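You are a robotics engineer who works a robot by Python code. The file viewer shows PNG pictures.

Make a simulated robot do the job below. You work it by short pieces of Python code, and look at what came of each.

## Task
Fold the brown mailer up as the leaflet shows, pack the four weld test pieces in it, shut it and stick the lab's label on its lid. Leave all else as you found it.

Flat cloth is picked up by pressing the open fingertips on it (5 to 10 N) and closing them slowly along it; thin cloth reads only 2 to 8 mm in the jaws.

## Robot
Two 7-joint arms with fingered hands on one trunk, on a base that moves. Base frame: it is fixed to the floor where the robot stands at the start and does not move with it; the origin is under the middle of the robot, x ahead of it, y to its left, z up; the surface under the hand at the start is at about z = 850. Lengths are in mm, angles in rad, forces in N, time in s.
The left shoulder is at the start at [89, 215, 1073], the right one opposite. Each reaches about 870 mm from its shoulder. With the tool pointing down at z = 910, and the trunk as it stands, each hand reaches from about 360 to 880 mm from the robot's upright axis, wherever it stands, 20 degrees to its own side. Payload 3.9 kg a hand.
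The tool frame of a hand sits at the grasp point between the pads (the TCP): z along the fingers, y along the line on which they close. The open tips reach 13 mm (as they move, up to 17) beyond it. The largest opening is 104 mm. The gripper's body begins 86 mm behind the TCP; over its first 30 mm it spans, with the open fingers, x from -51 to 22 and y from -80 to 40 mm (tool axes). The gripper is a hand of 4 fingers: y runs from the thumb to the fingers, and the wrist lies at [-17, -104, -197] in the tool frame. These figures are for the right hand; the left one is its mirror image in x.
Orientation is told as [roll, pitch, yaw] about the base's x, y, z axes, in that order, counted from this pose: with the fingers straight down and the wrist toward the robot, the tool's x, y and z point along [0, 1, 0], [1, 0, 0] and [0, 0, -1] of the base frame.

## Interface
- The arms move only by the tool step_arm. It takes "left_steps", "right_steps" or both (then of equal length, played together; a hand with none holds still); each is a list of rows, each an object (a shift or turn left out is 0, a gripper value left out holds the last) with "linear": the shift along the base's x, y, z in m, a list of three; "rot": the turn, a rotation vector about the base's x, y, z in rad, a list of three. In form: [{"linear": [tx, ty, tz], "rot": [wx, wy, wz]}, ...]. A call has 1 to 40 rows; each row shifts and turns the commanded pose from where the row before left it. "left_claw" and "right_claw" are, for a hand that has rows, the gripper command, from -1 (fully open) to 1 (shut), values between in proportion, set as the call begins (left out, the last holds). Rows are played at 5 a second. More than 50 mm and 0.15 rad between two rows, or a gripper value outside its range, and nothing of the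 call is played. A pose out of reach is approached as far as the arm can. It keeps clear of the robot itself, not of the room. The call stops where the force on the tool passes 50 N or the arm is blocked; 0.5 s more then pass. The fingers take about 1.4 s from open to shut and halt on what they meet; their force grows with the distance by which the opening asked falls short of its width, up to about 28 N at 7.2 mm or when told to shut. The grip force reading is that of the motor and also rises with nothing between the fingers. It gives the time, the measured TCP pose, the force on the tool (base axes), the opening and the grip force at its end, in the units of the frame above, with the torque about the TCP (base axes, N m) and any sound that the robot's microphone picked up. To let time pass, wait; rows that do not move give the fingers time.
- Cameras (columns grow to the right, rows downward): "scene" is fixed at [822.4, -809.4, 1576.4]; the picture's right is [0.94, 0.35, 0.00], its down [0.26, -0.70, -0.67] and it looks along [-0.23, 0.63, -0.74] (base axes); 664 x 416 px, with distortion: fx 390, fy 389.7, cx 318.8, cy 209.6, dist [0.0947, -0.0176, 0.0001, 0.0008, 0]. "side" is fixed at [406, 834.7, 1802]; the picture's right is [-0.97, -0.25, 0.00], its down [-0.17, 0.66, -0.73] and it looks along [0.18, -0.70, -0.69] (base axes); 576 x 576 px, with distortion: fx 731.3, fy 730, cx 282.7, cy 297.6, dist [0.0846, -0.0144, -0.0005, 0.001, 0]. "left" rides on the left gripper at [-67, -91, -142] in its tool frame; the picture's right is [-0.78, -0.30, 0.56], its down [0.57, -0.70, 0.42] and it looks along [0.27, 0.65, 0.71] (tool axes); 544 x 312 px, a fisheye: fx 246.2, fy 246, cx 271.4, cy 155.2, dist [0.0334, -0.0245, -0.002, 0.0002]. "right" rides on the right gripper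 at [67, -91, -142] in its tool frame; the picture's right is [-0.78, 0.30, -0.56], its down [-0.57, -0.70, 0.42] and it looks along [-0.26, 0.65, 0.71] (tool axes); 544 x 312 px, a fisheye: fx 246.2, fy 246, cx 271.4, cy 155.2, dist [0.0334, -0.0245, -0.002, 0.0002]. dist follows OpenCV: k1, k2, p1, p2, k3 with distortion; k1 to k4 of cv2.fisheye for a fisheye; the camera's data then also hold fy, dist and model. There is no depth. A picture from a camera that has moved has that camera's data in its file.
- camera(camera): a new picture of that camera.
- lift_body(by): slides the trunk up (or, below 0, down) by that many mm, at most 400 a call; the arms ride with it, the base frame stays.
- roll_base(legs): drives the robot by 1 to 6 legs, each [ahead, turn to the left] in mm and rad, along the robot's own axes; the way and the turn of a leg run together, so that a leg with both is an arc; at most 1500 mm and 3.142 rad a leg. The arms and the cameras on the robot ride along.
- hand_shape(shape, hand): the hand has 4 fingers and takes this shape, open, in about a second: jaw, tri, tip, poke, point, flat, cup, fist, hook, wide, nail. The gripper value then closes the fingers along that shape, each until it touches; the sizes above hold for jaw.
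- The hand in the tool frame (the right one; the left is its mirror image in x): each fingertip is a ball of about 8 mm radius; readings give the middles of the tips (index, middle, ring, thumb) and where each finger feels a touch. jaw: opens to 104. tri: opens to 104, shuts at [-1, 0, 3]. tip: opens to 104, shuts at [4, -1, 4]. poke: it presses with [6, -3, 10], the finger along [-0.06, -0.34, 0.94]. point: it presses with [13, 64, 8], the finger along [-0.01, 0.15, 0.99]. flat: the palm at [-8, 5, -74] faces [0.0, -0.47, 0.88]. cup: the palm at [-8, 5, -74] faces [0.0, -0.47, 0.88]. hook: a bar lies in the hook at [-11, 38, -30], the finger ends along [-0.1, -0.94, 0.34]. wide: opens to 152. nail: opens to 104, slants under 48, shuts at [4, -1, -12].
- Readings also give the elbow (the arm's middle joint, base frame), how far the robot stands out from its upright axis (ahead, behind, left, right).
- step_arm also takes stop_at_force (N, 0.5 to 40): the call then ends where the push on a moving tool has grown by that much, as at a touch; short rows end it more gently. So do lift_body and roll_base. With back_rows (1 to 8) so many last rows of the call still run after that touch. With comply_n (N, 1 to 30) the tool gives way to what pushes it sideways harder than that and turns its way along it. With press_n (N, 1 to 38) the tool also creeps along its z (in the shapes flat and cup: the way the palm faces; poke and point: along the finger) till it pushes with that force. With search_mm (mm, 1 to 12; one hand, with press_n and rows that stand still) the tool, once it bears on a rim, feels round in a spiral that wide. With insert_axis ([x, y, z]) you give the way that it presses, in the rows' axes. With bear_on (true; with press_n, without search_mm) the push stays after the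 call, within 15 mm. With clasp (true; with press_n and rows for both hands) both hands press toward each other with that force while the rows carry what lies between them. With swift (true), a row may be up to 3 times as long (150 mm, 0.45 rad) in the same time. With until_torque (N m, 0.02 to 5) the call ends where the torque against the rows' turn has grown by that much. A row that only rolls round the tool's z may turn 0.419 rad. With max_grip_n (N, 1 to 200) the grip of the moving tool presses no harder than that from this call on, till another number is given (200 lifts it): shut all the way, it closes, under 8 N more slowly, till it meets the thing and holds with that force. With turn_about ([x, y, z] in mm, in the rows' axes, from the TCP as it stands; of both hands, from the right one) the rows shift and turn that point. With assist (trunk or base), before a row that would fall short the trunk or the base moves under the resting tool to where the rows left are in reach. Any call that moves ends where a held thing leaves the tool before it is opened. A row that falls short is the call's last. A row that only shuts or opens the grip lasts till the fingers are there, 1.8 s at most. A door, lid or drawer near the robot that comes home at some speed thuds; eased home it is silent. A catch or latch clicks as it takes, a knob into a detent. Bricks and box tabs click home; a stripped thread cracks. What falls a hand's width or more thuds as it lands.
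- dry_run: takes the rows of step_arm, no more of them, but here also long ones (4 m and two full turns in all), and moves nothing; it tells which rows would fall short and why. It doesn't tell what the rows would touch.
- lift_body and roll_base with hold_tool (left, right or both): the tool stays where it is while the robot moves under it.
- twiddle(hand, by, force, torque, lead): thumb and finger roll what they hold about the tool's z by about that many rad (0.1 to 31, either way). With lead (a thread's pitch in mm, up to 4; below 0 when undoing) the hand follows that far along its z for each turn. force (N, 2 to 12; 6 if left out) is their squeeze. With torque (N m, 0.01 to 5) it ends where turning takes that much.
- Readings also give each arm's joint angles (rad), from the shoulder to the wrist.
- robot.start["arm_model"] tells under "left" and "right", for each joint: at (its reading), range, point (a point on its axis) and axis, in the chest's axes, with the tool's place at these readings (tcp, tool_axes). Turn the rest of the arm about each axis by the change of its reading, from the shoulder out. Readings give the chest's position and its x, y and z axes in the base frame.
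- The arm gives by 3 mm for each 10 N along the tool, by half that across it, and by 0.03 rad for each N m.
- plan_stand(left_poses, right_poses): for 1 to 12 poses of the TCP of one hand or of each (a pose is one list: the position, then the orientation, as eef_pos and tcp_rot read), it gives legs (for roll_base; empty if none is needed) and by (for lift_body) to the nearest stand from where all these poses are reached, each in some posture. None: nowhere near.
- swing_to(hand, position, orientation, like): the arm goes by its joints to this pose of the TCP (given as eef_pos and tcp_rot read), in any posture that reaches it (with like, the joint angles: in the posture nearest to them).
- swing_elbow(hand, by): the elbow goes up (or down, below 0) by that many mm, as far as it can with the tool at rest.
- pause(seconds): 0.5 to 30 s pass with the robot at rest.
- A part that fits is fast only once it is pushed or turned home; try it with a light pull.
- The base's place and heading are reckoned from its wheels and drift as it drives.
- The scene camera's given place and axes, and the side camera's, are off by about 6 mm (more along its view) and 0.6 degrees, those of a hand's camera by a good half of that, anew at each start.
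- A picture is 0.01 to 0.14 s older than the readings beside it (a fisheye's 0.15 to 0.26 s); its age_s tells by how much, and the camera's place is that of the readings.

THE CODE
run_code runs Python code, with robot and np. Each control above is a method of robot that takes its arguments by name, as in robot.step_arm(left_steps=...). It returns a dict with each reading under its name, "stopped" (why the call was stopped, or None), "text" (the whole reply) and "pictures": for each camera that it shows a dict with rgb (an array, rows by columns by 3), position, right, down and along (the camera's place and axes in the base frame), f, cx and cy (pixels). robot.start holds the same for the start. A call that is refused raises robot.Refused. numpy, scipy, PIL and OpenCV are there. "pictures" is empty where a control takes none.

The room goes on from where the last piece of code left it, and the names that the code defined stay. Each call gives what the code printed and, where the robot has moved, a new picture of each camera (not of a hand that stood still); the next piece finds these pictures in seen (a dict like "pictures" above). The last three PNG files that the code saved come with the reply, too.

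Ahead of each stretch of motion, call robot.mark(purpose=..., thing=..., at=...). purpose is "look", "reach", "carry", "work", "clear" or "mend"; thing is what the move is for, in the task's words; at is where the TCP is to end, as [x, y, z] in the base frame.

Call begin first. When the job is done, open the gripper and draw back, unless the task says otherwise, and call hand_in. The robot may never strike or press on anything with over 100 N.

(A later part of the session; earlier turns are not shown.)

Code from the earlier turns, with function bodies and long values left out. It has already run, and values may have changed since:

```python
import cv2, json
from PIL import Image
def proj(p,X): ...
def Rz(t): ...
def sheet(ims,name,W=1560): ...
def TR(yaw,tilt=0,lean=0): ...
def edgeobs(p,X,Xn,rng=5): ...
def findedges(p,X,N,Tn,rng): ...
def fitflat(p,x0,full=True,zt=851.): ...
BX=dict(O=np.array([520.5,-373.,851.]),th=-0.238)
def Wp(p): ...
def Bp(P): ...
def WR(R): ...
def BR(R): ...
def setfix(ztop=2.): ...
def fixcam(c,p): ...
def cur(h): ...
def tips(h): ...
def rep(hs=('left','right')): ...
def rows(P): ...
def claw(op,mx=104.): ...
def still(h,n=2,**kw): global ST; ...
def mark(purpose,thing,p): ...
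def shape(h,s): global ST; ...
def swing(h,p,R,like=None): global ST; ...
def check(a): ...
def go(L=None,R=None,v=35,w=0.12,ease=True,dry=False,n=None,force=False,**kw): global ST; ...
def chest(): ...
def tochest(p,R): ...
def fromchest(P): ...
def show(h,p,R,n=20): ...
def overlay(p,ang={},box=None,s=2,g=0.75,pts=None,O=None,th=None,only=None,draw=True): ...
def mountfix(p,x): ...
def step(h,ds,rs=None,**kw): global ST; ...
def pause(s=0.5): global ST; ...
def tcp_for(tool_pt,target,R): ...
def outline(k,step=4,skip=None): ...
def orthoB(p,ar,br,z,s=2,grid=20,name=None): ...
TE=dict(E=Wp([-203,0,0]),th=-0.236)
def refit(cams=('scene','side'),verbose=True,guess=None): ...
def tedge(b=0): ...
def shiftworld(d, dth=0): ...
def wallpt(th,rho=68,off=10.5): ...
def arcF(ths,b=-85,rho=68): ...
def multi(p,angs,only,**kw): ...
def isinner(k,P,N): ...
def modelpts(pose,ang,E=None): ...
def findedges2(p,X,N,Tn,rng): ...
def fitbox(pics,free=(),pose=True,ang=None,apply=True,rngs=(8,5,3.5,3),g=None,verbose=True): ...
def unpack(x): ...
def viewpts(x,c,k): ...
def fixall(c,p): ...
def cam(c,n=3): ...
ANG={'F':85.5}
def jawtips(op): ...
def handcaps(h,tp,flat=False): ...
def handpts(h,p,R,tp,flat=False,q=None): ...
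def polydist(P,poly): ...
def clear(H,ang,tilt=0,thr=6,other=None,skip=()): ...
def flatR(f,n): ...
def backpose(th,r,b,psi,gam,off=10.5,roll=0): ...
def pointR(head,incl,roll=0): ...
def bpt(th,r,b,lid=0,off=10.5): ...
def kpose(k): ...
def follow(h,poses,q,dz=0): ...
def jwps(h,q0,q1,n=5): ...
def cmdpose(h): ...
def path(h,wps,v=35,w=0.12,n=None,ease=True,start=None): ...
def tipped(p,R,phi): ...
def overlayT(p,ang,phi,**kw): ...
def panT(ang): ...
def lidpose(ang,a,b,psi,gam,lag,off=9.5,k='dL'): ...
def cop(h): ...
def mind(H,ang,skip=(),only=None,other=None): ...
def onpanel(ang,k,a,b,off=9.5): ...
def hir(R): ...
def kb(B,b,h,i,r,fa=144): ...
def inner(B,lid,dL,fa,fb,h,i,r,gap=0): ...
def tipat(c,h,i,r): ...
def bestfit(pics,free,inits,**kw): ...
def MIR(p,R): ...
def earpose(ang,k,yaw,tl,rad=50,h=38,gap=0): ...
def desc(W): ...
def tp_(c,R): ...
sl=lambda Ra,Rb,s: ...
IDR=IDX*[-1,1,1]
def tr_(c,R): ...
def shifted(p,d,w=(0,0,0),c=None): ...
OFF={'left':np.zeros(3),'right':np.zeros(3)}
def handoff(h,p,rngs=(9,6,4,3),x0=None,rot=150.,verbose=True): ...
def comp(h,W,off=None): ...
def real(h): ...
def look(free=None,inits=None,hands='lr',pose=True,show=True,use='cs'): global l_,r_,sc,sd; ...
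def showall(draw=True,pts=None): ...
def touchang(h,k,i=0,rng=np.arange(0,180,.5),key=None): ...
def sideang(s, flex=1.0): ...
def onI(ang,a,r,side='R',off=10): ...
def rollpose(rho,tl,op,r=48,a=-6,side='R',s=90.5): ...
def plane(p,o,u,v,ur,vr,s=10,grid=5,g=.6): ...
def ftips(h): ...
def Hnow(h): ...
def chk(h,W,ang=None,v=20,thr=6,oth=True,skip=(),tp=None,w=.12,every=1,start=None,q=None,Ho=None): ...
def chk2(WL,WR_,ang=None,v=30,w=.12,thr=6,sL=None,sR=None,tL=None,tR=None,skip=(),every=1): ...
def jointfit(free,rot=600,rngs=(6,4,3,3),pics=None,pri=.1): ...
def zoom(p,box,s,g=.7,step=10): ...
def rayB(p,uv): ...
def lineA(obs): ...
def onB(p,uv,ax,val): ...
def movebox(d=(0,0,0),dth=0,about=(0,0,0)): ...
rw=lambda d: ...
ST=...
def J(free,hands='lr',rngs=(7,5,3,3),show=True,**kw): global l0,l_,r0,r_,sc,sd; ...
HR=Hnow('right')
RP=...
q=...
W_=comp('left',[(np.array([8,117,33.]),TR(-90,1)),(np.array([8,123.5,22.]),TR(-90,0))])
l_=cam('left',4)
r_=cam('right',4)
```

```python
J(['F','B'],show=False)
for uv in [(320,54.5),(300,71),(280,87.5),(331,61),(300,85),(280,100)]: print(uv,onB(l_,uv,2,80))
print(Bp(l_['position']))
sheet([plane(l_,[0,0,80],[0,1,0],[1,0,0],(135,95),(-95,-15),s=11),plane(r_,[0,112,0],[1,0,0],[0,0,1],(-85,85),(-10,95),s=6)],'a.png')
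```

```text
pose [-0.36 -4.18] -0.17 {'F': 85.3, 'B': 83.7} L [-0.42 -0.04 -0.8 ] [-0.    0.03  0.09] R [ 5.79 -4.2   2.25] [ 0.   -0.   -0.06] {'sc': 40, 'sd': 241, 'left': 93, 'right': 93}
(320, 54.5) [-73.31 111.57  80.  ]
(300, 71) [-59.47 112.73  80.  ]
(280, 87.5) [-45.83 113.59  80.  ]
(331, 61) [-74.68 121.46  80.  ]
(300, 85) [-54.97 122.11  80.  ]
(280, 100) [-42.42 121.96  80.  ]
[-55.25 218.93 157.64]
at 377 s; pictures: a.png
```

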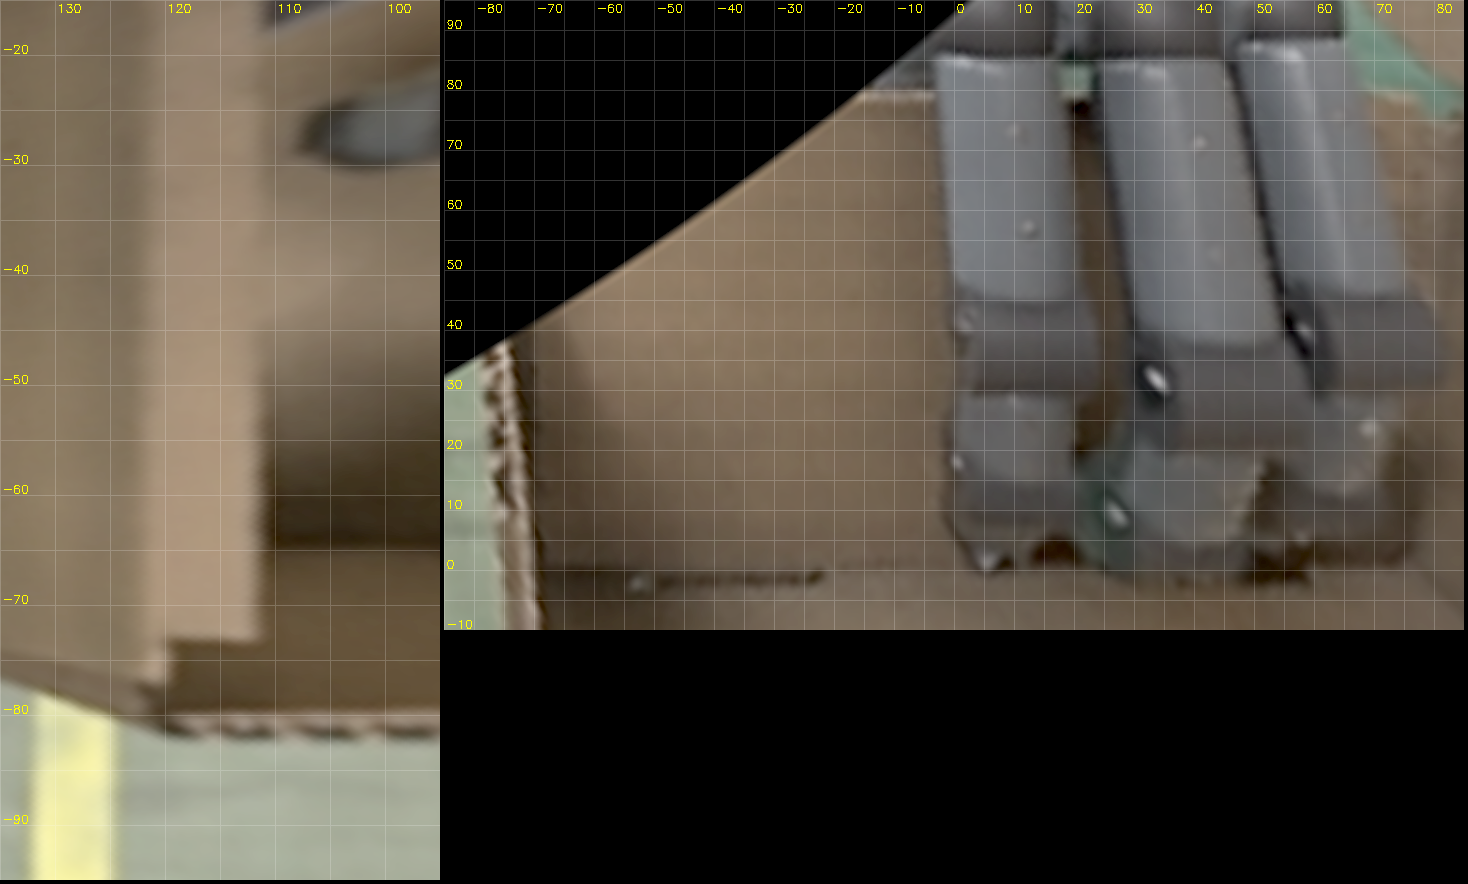

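```python
OFF['right']=np.array([7,3,1.])
mark('clear','left side wall of the mailer',cur('left')[0]+[0,-10,0])
step('left',[[0,-2.5,0]]*4+[[0,0,0]]*1,left_claw=claw(33))
rep(['left']); print(ST['left_fingertips'])
l_=cam('left',4); r_=cam('right',4)
sheet([zoom(r_,(220,0,340,90),6,g=.6),zoom(l_,(270,30,390,120),6,g=.6)],'b.png')
```

```text
t 379.5 stopped: None
left p [  9.97 116.9   22.  ] rpy [ -0.23   0.17 -89.47] F [0.17 0.14 0.7 ] open 32.7 grip 0.1 q [0.33, 0.82, -0.57, 1.88, 1.36, -1.23, -0.88] elb [-278.33  396.65  233.3 ]
   tips [[2.2, 92.1, 17.9], [20.5, 91.9, 18.3], [42.5, 92.4, 22.3], [9.9, 142.6, 19.0]]
  > right_still pressing with: 18
  > right_touch: [[14.0, 68.8, 4.9], -, -, -]
  > left joints allow a turn about the tool's z of: [2.793, -2.793]
[[-8.0, 24.7, 4.1], [10.3, 25.1, 3.6], [32.3, 24.8, -0.5], [0.2, -25.7, 3.1]]
at 380 s; pictures: scene, left, side, b.png
```

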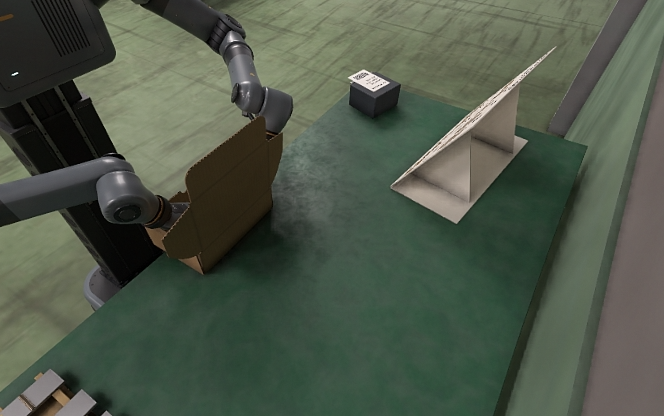

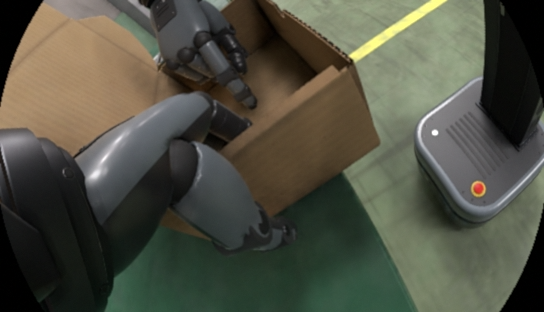

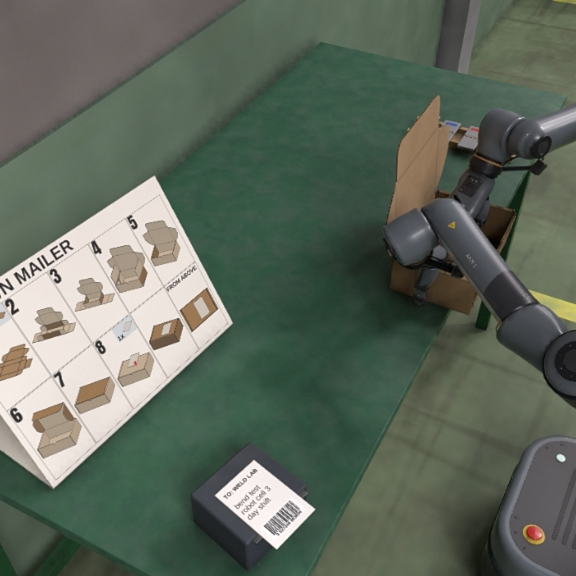

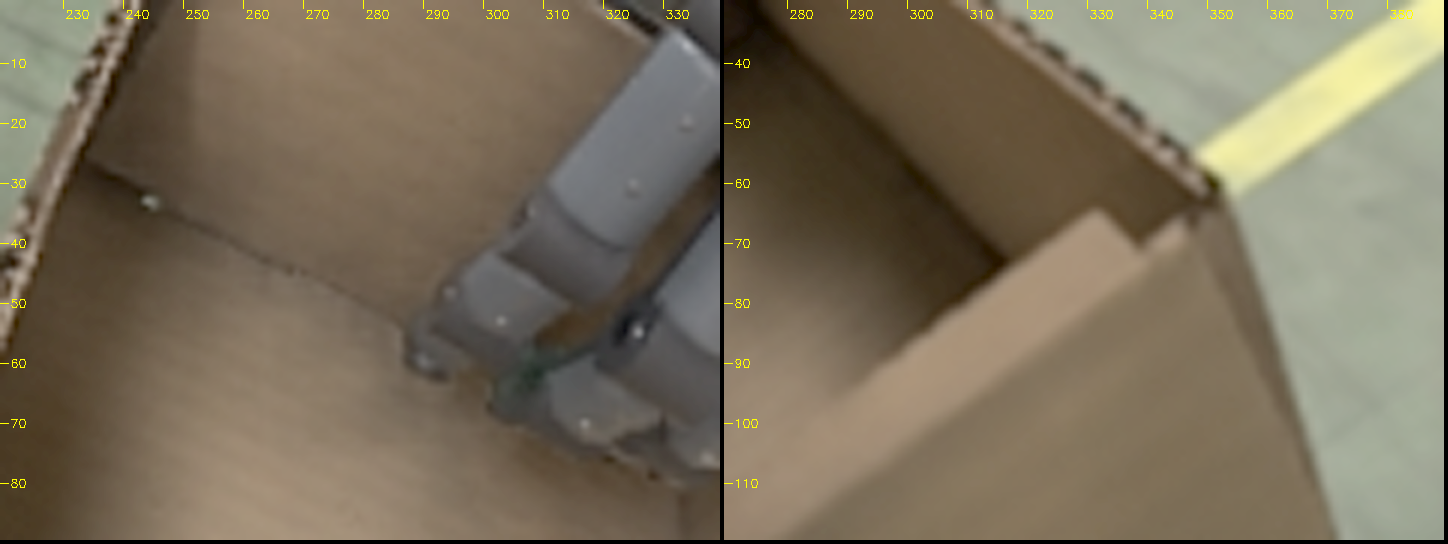

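```python
HEARD=[]
def avgcam(c,n=6):
    rs=[robot.camera(camera=c) for i in range(n)]; ps=[r['pictures'][c] for r in rs]
    for r in rs:
        if r.get('heard'): HEARD.append(r['heard']); print('HEARD',r['heard'])
    p=dict(ps[-1]); p['rgb']=np.mean([q['rgb'].astype(float) for q in ps],0).astype(np.uint8); return p
print(robot.camera(camera='side')['text'])
J(['F','B'],show=False); OFF['right']=np.array([7,3,1.])
Rp=TR(38,-8); Rr=cur('right')[1]
RP_=[tr_([2,-5,60],sl(Rr,Rp,.1)),tr_([-8,30,110],sl(Rr,Rp,.45)),tr_([-22,88,116],sl(Rr,Rp,.9)),tr_([-25,109,101],Rp)]
chk('right',RP_,v=25,thr=12,every=2); print(tedge(114))
go(R=comp('right',RP_),v=25,dry=True);
```

```text
taken
pose [0.01 0.5 ] -0.03 {'F': 85.4, 'B': 83.7} L [-0.56  0.77 -0.42] [-0.01  0.05  0.13] R [5.4  2.33 3.67] [-0.07 -0.02 -0.09] {'sc': 44, 'sd': 254, 'left': 114, 'right': 189}
0 [  2. -74.  15.] e 0.0 [ 0.55  0.76 -0.95  1.92  1.04 -1.04 -0.28] {'index/table': 1.1, 'index/base': -0.9, 'thumb1/TR': 8.1, 'thumb1/IR': 8.1}
2 [ -2. -73.  38.] e 0.0 [ 0.56  0.79 -0.92  1.98  1.03 -1.08 -0.22] {}
4 [-12. -64.  79.] e 0.0 [ 0.57  0.8  -0.89  2.1   0.98 -1.16 -0.04] {}
6 [-28. -36. 114.] e 0.0 [ 0.59  0.75 -0.9   2.19  0.85 -1.28  0.22] {}
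8 [-46.   1. 122.] e 0.0 [ 0.61  0.63 -0.97  2.21  0.66 -1.39  0.49] {}
10 [-62.  43. 123.] e 0.0 [ 0.65  0.48 -1.07  2.17  0.5  -1.51  0.72] {'index/hand': 2.6}
12 [-67.  61. 109.] e 0.0 [ 0.65  0.43 -1.12  2.12  0.44 -1.51  0.78] {'index/TL': 11.9, 'index/IL': 11.9, 'index/hand': 3.8}
-38.03205900408132
12 ['every row is in reach']
at 380 s; pictures: scene, side
```

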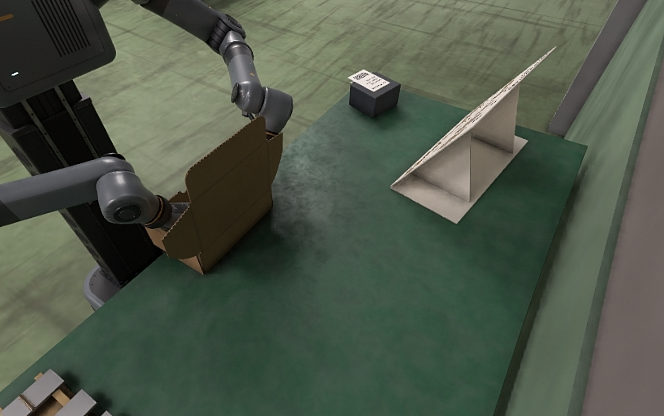

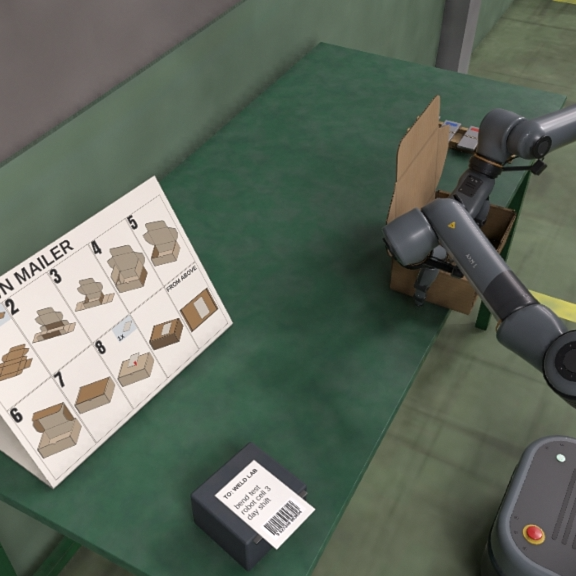

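```python
mark('reach','left side wall of the mailer',cur('left')[0])
Z=Rz(BX['th'])
ST=robot.step_arm(right_steps=[rw([0,0,6]),rw([0,0,12]),rw([0,1,16]),rw([0,2,16])],left_steps=[rw([0,0,0])]*4,left_claw=1)
rep()
pL0,RL0=cur('left'); pr_=real('right')[0]+real('right')[1]@IDR
movebox((62,0,0),0)
print([round(tedge(b),1) for b in (-120,0,120)])
Rp=TR(45,-8); Rr=cur('right')[1]
RP_=[tr_([-48,15,105],sl(Rr,Rp,.35)),tr_([-46,80,118],sl(Rr,Rp,.85)),tr_([-45,109,101],Rp)]
W_=comp('right',RP_)
chk2(comp('left',[(pL0,RL0)],-OFF['left']),RP_,v=14,thr=10,every=2,skip=('thumb','middle','ring','index1','middle1','ring1','palm'))
go(R=W_,L=[(pL0,RL0)],v=14,dry=True);
```

```text
t 381.4 stopped: None
left p [  9.36 117.    21.1 ] rpy [ -0.52  -0.06 -89.39] F [ 0.09 -0.39 -0.2 ] open 6.3 grip 28.2 q [0.33, 0.82, -0.56, 1.88, 1.36, -1.23, -0.88] elb [-278.55  396.01  233.3 ]
   tips [[1.1, 104.9, 17.9], [20.4, 107.2, 17.1], [39.9, 108.5, 20.7], [9.3, 125.8, 19.0]]
right p [ -6.78 -76.53  56.5 ] rpy [ 0.17  8.08 72.88] F [0.66 0.67 0.1 ] open 95.9 grip 0.0 q [0.59, 0.8, -0.92, 2.03, 1.05, -1.15, -0.19] elb [-247.64 -422.24  260.3 ]
   tips [[-0.8, -13.7, 48.3], [3.6, -78.9, 112.4], [21.7, -86.7, 117.5], [-13.6, -39.3, 78.2]]
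  > left_touch: [[-8.5, 6.7, 3.1], [11.0, 3.9, 3.6], [30.0, 2.6, 0.0], [-0.1, -2.6, 2.5]]
  > left joints allow a turn about the tool's z of: [2.793, -2.793]
  > right joints allow a turn about the tool's z of: [2.094, -3.142]
[-100.4, -100.2, -100.0]
0 L [-53. 118.  21.] 0.0 {'index/table': 8.5, 'index/base': 6.5, 'index/F': 6.3, 'index/eFL': 1.7, 'index/SL': 3.8, 'index/IL': -3.7} R [-62. -74.  58.] 0.0 {}
2 L [-49. 118.  21.] 0.0 {'index/table': 8.5, 'index/base': 6.5, 'index/eFL': 1.8, 'index/SL': 3.8, 'index/IL': -3.7} R [-62. -71.  72.] 0.0 {}
4 L [-40. 118.  21.] 0.0 {'index/table': 8.5, 'index/base': 6.5, 'index/eFL': 2.0, 'index/SL': 3.8, 'index/IL': -3.7} R [-63. -61.  98.] 0.0 {}
6 L [-31. 118.  21.] 0.0 {'index/table': 8.5, 'index/base': 6.5, 'index/eFL': 2.2, 'index/SL': 3.8, 'index/IL': -3.7} R [-65. -47. 113.] 0.0 {}
8 L [-22. 118.  21.] 0.0 {'index/table': 8.5, 'index/base': 6.5, 'index/eFL': 2.4, 'index/SL': 3.8, 'index/IL': -3.7} R [-68. -27. 120.] 0.0 {}
10 L [-13. 118.  21.] 0.0 {'index/table': 8.5, 'index/base': 6.5, 'index/eFL': 2.6, 'index/SL': 3.8, 'index/IL': -3.7} R [-73.  -1. 124.] 0.0 {}
12 L [ -4. 118.  21.] 0.0 {'index/table': 8.5, 'index/base': 6.5, 'index/eFL': 2.8, 'index/SL': 3.8, 'index/IL': -3.7} R [-77.  24. 126.] 0.0 {}
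14 L [  5. 118.  21.] 0.0 {'index/table': 8.5, 'index/base': 6.5, 'index/eFL': 3.2, 'index/eBL': 6.1, 'index/SL': 3.8, 'index/IL': -3.7} R [-80.  46. 117.] 0.0 {}
16 L [  9. 118.  21.] 0.0 {'index/table': 8.5, 'index/base': 6.5, 'index/eFL': 4.6, 'index/eBL': 3.9, 'index/SL': 3.8, 'index/IL': -3.7} R [-80.  56. 109.] 0.0 {}
[ 0.5   0.73 -0.58  1.63  1.41 -1.26 -0.97] [ 0.73  0.45 -1.06  2.01  0.6  -1.4   0.6 ]
16 ['every row is in reach']
at 381 s; pictures: scene, right, left, side
```

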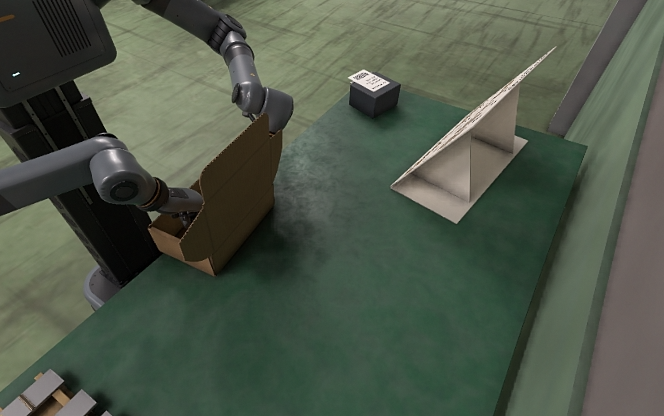

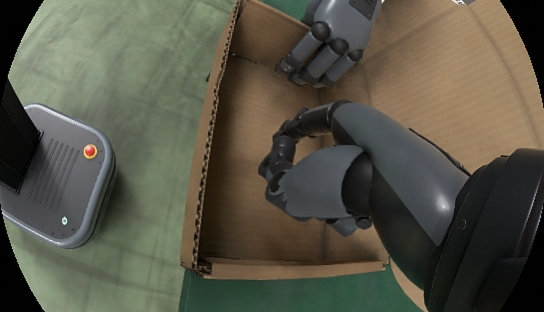

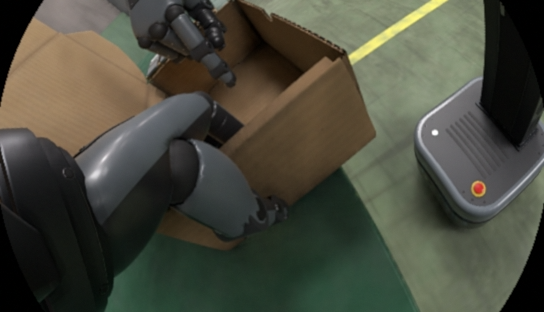

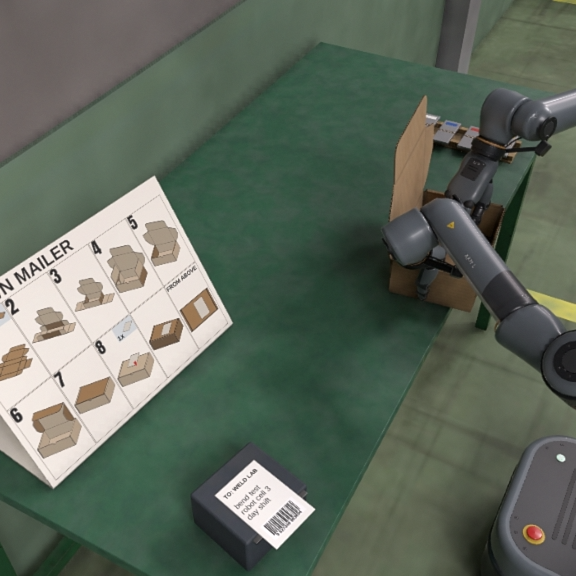

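```python
movebox((-62,0,0),0); BXa=dict(BX)
def findbox(cands,pics):
    best=None; B0=dict(BX)
    for c in cands:
        BX.update(B0); movebox(*c); X,N,T,K=modelpts((BX['O'][0],BX['O'][1],BX['th']),ANG); s=0
        for p in pics:
            ok,tg,n=findedges2(p,X,N,T,3); e=np.abs(np.sum((tg-proj(p,X))*n,1))[ok]; s+=np.sum(np.exp(-e**2/2))
        if best is None or s>best[0]: best=(s,c)
    BX.update(B0); movebox(*best[1]); print('best',best)
sc=cam('scene'); sd=cam('side')
findbox([((0,0,0),d,(9,116,0)) for d in range(0,11)],[sc,sd])
J(['F','B','lid'])
print(np.degrees(BX['th']-BXa['th']),[round(tedge(b),1) for b in (-120,0,120)],TE['th'],BX['th']); rep()
```

```text
best (np.float64(260.5722381244074), ((0, 0, 0), 6, (9, 116, 0)))
pose [-0.29  1.06] -0.3 {'F': 85.0, 'B': 84.9, 'lid': 0.2} L [ 1.3   0.46 -0.2 ] [-0.03  0.01  0.1 ] R [ 7.02  1.85 -0.31] [-0.04  0.01 -0.  ] {'sc': 96, 'sd': 231, 'left': 137, 'right': 222}
5.69740786712547 [-62.4, -50.3, -38.1] -0.23261656681272846 -0.13149478676952536
t 381.4 stopped: None
left p [  9.14 115.95  21.1 ] rpy [ -0.52  -0.06 -95.08] F [ 0.05 -0.4  -0.2 ] open 6.3 grip 28.2 q [0.33, 0.82, -0.56, 1.88, 1.36, -1.23, -0.88] elb [-249.64  422.16  233.3 ]
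   tips [[-0.3, 104.7, 17.9], [19.2, 105.1, 17.1], [38.7, 104.5, 20.7], [10.0, 124.7, 19.0]]
right p [-26.12 -75.03  56.5 ] rpy [ 0.17  8.08 67.18] F [0.73 0.6  0.1 ] open 95.9 grip 0.0 q [0.59, 0.8, -0.92, 2.03, 1.05, -1.15, -0.19] elb [-300.12 -395.11  260.3 ]
   tips [[-14.0, -13.1, 48.3], [-16.0, -78.5, 112.4], [1.2, -88.0, 117.5], [-29.2, -37.3, 78.2]]
  > left_touch: [[-8.5, 6.7, 3.1], [11.0, 3.9, 3.6], [30.0, 2.6, 0.0], [-0.1, -2.6, 2.5]]
  > left joints allow a turn about the tool's z of: [2.793, -2.793]
  > right joints allow a turn about the tool's z of: [2.094, -3.142]
at 381 s; pictures: a.png
```

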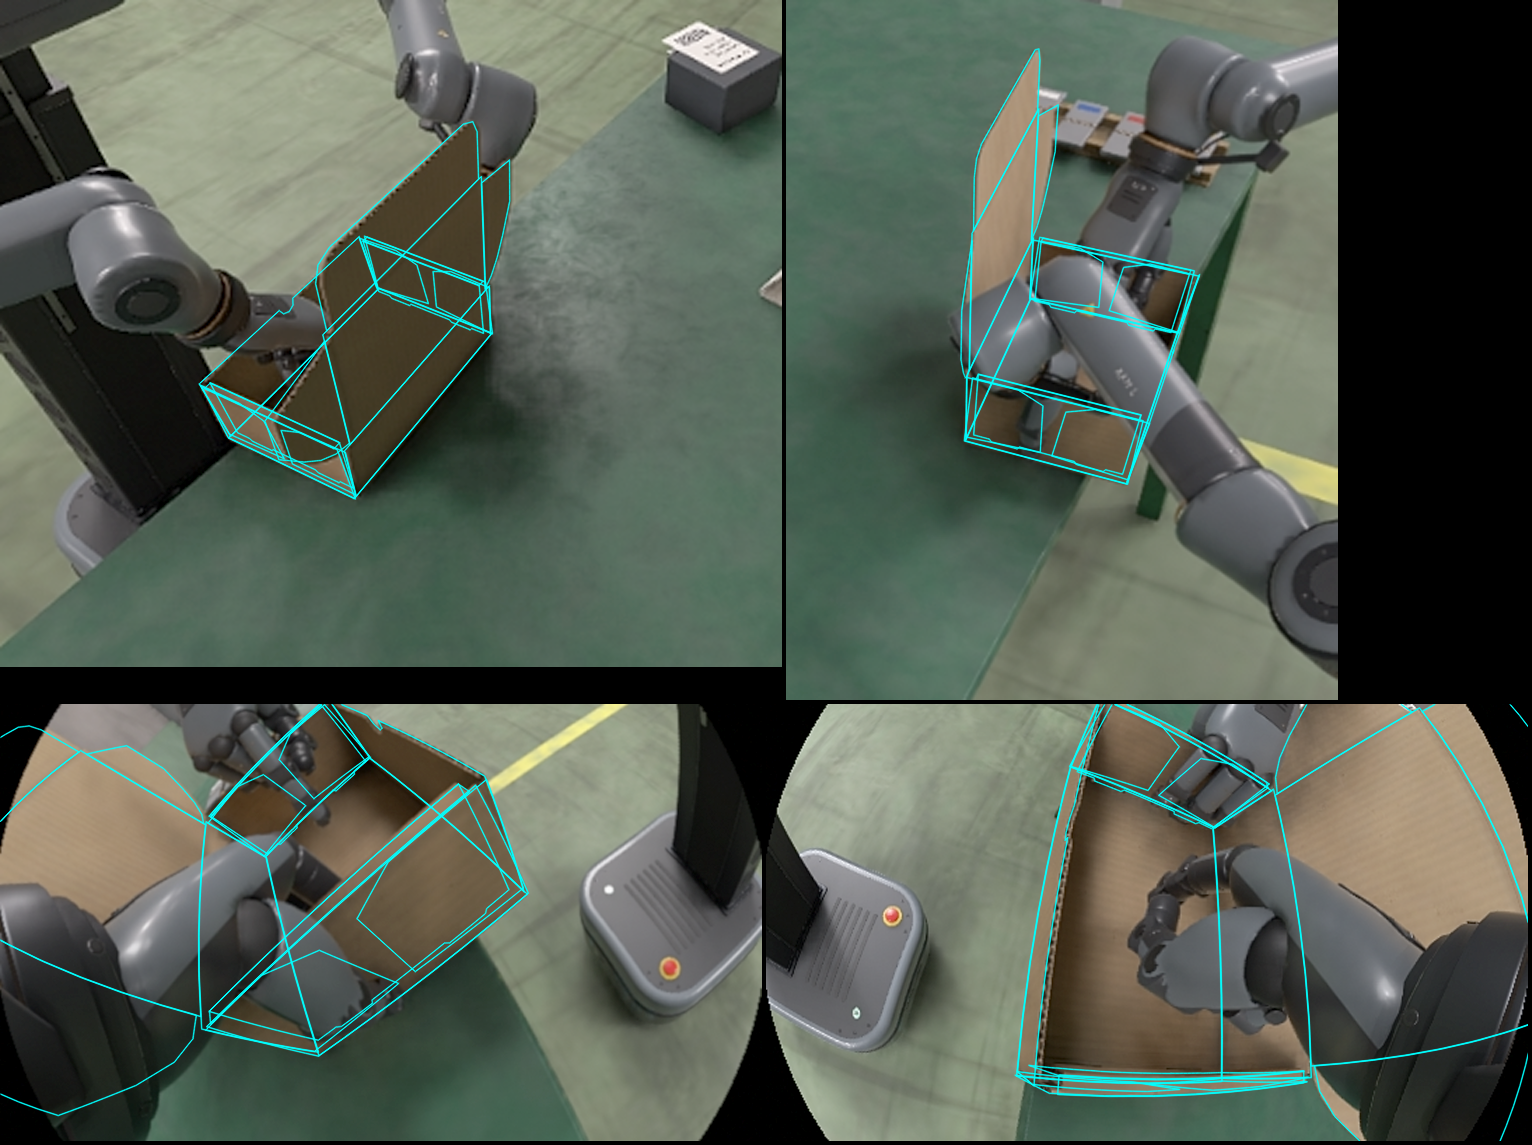

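```python
pL0,RL0=cur('left')
movebox((0,0,0),-5.8,pL0); movebox((62,0,0),0)
print([round(tedge(b),1) for b in (-120,0,120)])
Rp=TR(45,-8); Rr=cur('right')[1]
RP_=[tr_([-48,10,108],sl(Rr,Rp,.35)),tr_([-46,80,118],sl(Rr,Rp,.85)),tr_([-45,109,102],Rp)]
W_=comp('right',RP_,[7,3,0])
mark('carry','mailer (back onto the table)',pL0)
go(R=W_,L=[(pL0,RL0)],v=15)
rep()
sc=cam('scene'); sd=cam('side')
findbox([((0,0,0),d,(9,116,0)) for d in range(-4,5)],[sc,sd])
J(['F','B','lid'],show=False)
t=real('right')[0]+real('right')[1]@np.array(ST['right_fingertips'][0]); print(t); showall(pts=[t])
```

```text
[-100.2, -100.2, -100.2]
t 385.1 stopped: None
left p [  9.72 116.39  20.9 ] rpy [ -0.06   0.11 -95.36] F [ 0.76  0.69 -1.  ] open 5.8 grip 27.4 q [0.53, 0.72, -0.6, 1.59, 1.44, -1.32, -1.08] elb [-285.83  365.24  244.3 ]
   tips [[0.2, 105.2, 17.6], [19.7, 105.5, 17.0], [39.3, 104.8, 20.8], [10.6, 125.1, 18.8]]
right p [-89.74  53.87 107.2 ] rpy [ 0.29  8.14 45.08] F [ 0.27  0.17 -0.1 ] open 95.9 grip 0.0 q [0.72, 0.46, -1.07, 2.03, 0.59, -1.4, 0.62] elb [-266.3  -324.66  238.9 ]
   tips [[-55.2, 106.6, 98.9], [-81.5, 46.8, 163.1], [-69.2, 31.6, 168.1], [-78.4, 90.0, 128.9]]
  > left_touch: [[-8.2, 7.5, 3.2], [11.7, 4.8, 3.9], [30.2, 3.3, -0.8], [-0.1, -2.5, 2.1]]
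  > left joints allow a turn about the tool's z of: [2.269, -1.571]
  > right joints allow a turn about the tool's z of: [1.047, -2.618]
best (np.float64(258.81675065289255), ((0, 0, 0), -1, (9, 116, 0)))
pose [-0.83  0.07] 0.58 {'F': 85.8, 'B': 83.9, 'lid': 1.5} L [-1.1  -0.17 -1.91] [-0.04  0.02  0.08] R [ 3.83 -3.32  2.8 ] [-0.02 -0.02  0.02] {'sc': 108, 'sd': 207, 'left': 93, 'right': 152}
[-49.29 102.66 101.74]
at 385 s; pictures: scene, right, left, side, a.png
```

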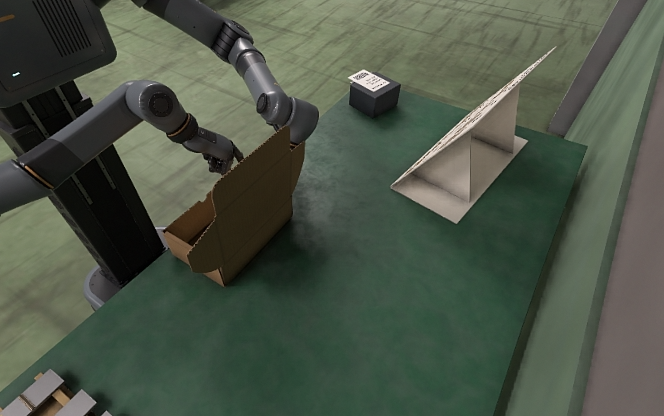

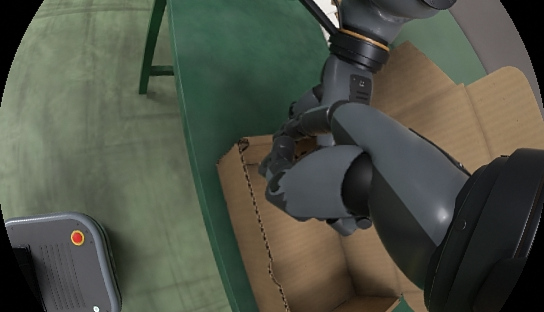

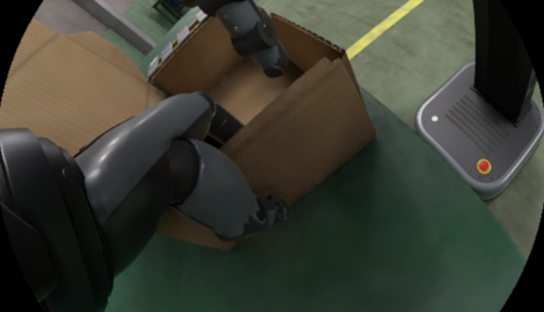

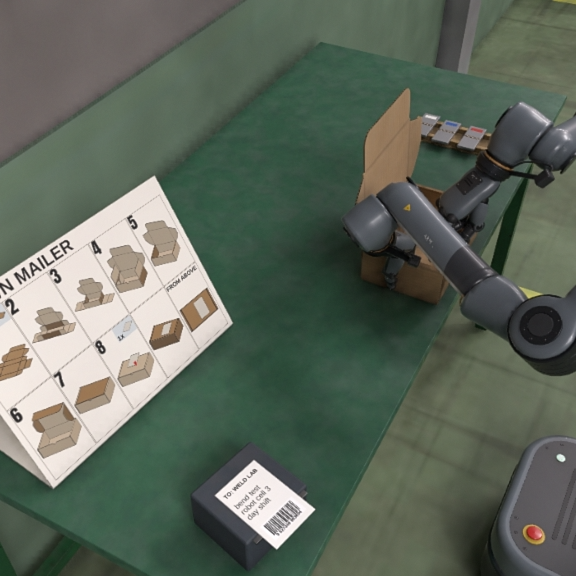

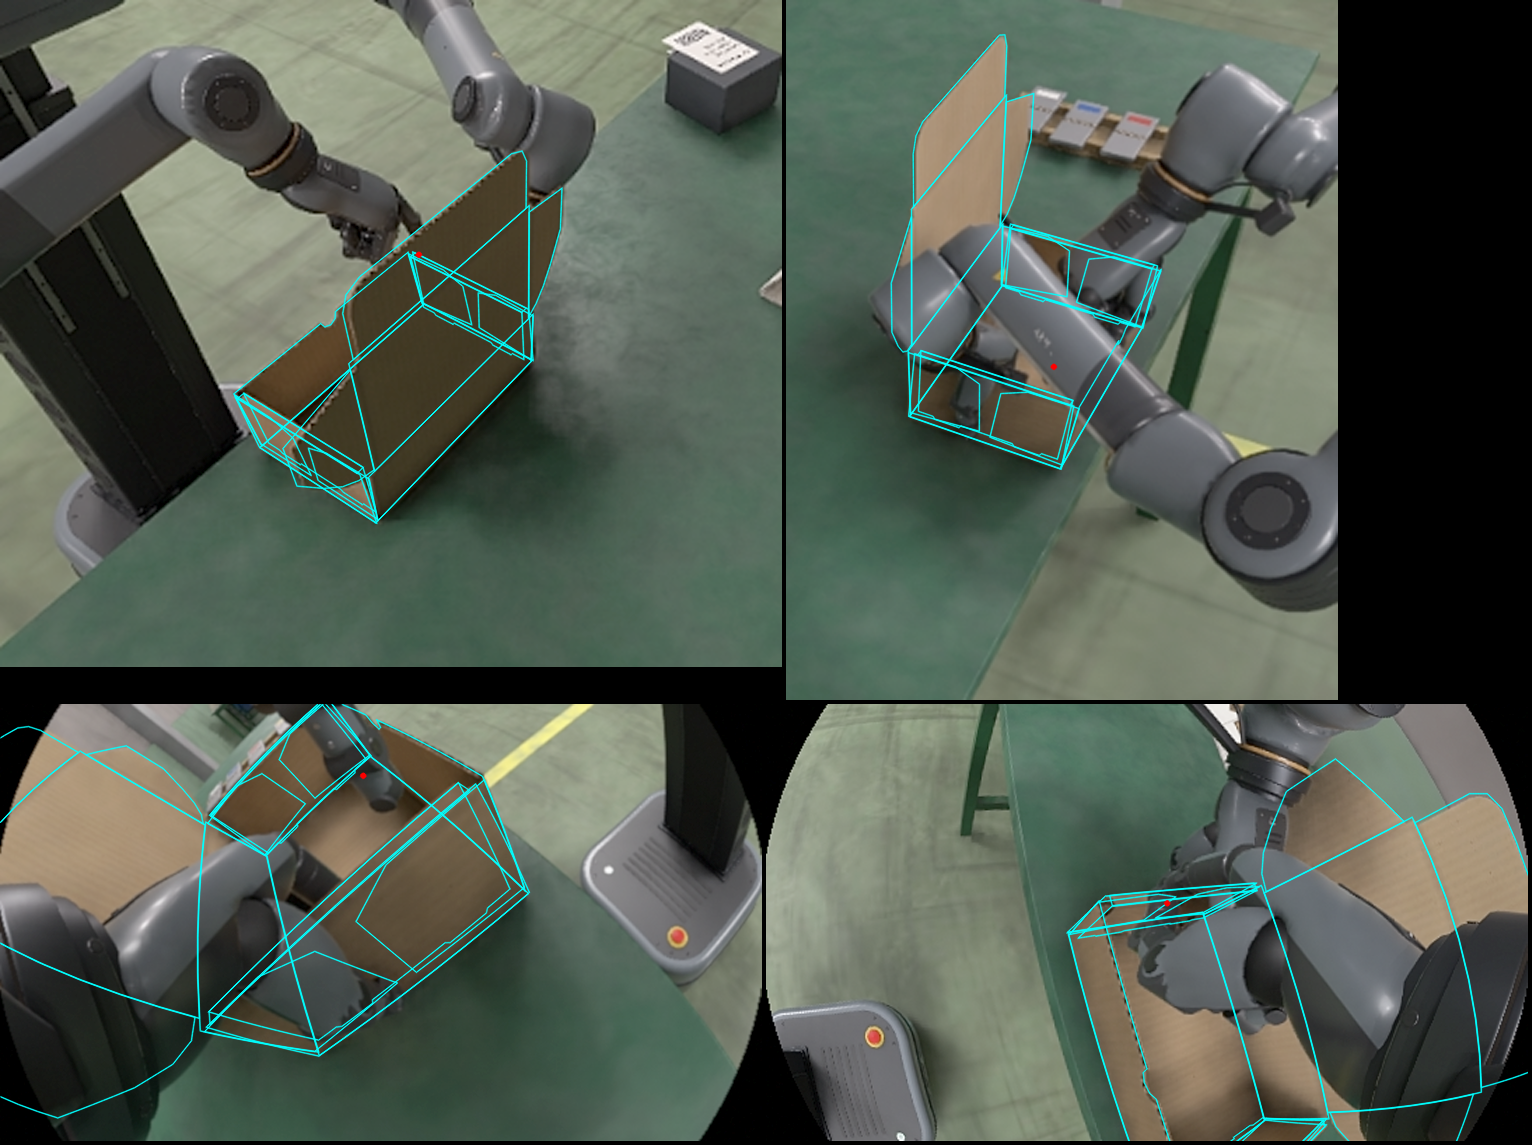

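```python
im=zoom(l_,(225,10,335,100),10,g=.6)
for d,col in (((0,0,0),(255,0,0)),((0,6,0),(0,255,0)),((0,0,-6),(0,0,255)),((-6,0,0),(255,255,0))):
    u=(proj(l_,Wp(t+np.array(d)))[0]-[225,10]+.5)*10; cv2.circle(im,tuple(u.astype(int)),5,col,-1)
sheet([im,overlay(r_,ANG,(200,110,360,230),s=4,g=.7,only=['SL','TL','F','IL'])],'a.png',W=1800); print(OFF,Bp(l_['position']),Bp(r_['position']))
```

```text
{'left': array([-1.1 , -0.17, -1.91]), 'right': array([ 3.83, -3.32,  2.8 ])} [-45.19 213.23 157.59] [-179.68   53.07  260.9 ]
at 385 s; pictures: a.png
```

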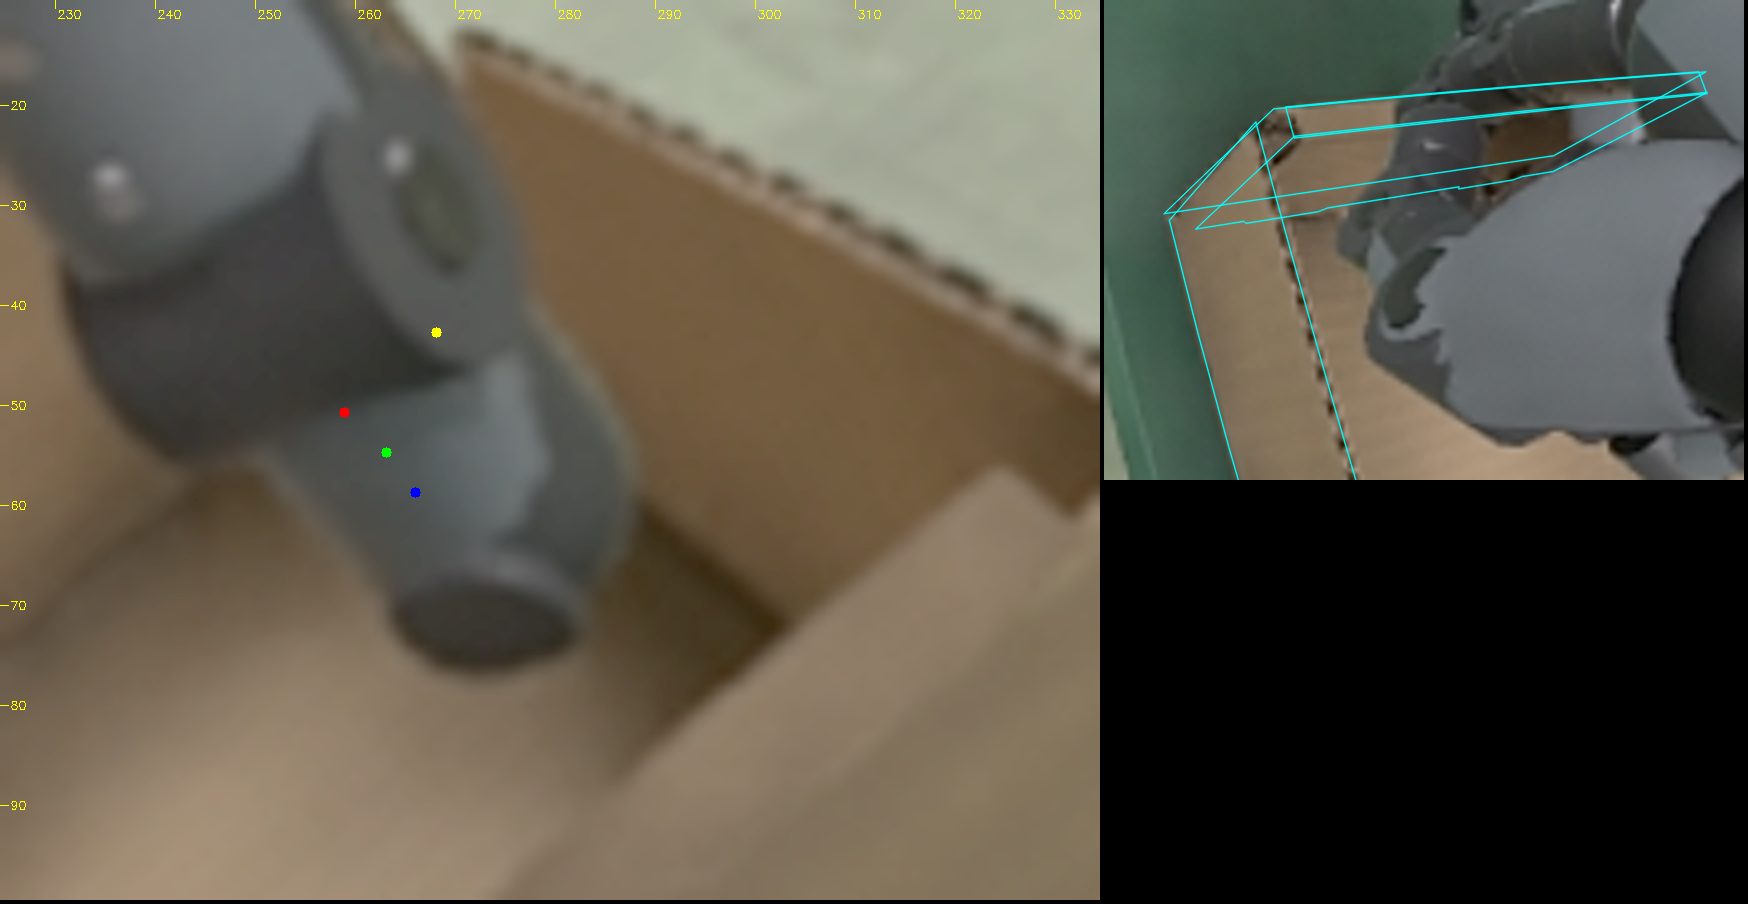

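```python
mark('work','top of the left side wall',cur('right')[0]+[2,5.5,-10])
step('right',[[1,3,-1],[1,2.5,-2]]+[[0,0,-2]]*6,stop_at_force=3)
rep(['right'])
J(['F','B'],show=False)
p,R=real('right'); t=p+R@np.array(ST['right_fingertips'][0]); print(t, p+R@np.array(ST['right_touch'][0]) if ST.get('right_touch') and ST['right_touch'][0] else None)
im=zoom(l_,(245,30,355,120),10,g=.6)
for X,col in (([-48,111,80.5],(255,0,0)),([-48,121,80.5],(0,255,0)),(t,(0,0,255))):
    u=(proj(l_,Wp(X))[0]-[245,30]+.5)*10; cv2.circle(im,tuple(u.astype(int)),5,col,-1)
sheet([im,overlay(r_,ANG,(200,110,360,230),s=4,g=.7,draw=False)],'a.png',W=1800)
```

```text
t 387.3 stopped: stopped in row 8 (right hand): the force on the tool changed by as much as was asked; the commanded pose now lies on the row's line, as far along as the tool got
right p [-83.97  60.47  97.1 ] rpy [ 0.46  7.85 45.55] F [ 0.99 -0.27  1.1 ] open 0.3 grip 0.1 q [0.71, 0.44, -1.09, 2.0, 0.57, -1.37, 0.61] elb [-257.39 -322.95  232.6 ]
   tips [[-49.4, 114.4, 88.7], [-75.8, 53.2, 153.0], [-63.3, 38.0, 157.9], [-72.9, 96.6, 119.1]]
  > left_touch: [[-7.8, 6.6, 3.3], [10.6, 4.8, 3.8], [30.1, 2.5, -0.6], [0.3, -2.2, 1.9]]
  > right_touch: [[12.6, 62.7, 7.0], -, -, -]
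  > right joints allow a turn about the tool's z of: [1.047, -2.443]
  > stopped in row 8 (right hand): the force on the tool changed by as much as was asked; the commanded pose now lies on the row's line, as far along as the tool got
pose [0.23 0.52] 0.06 {'F': 86.1, 'B': 83.8} L [-1.67 -1.74 -0.37] [-0.04  0.02  0.08] R [ 5.18 -3.66  2.72] [-0.03 -0.02  0.01] {'sc': 123, 'sd': 191, 'left': 80, 'right': 143}
[-44.31 110.3   91.38] [-45.09 108.88  84.42]
at 387 s; pictures: scene, right, side, a.png
```

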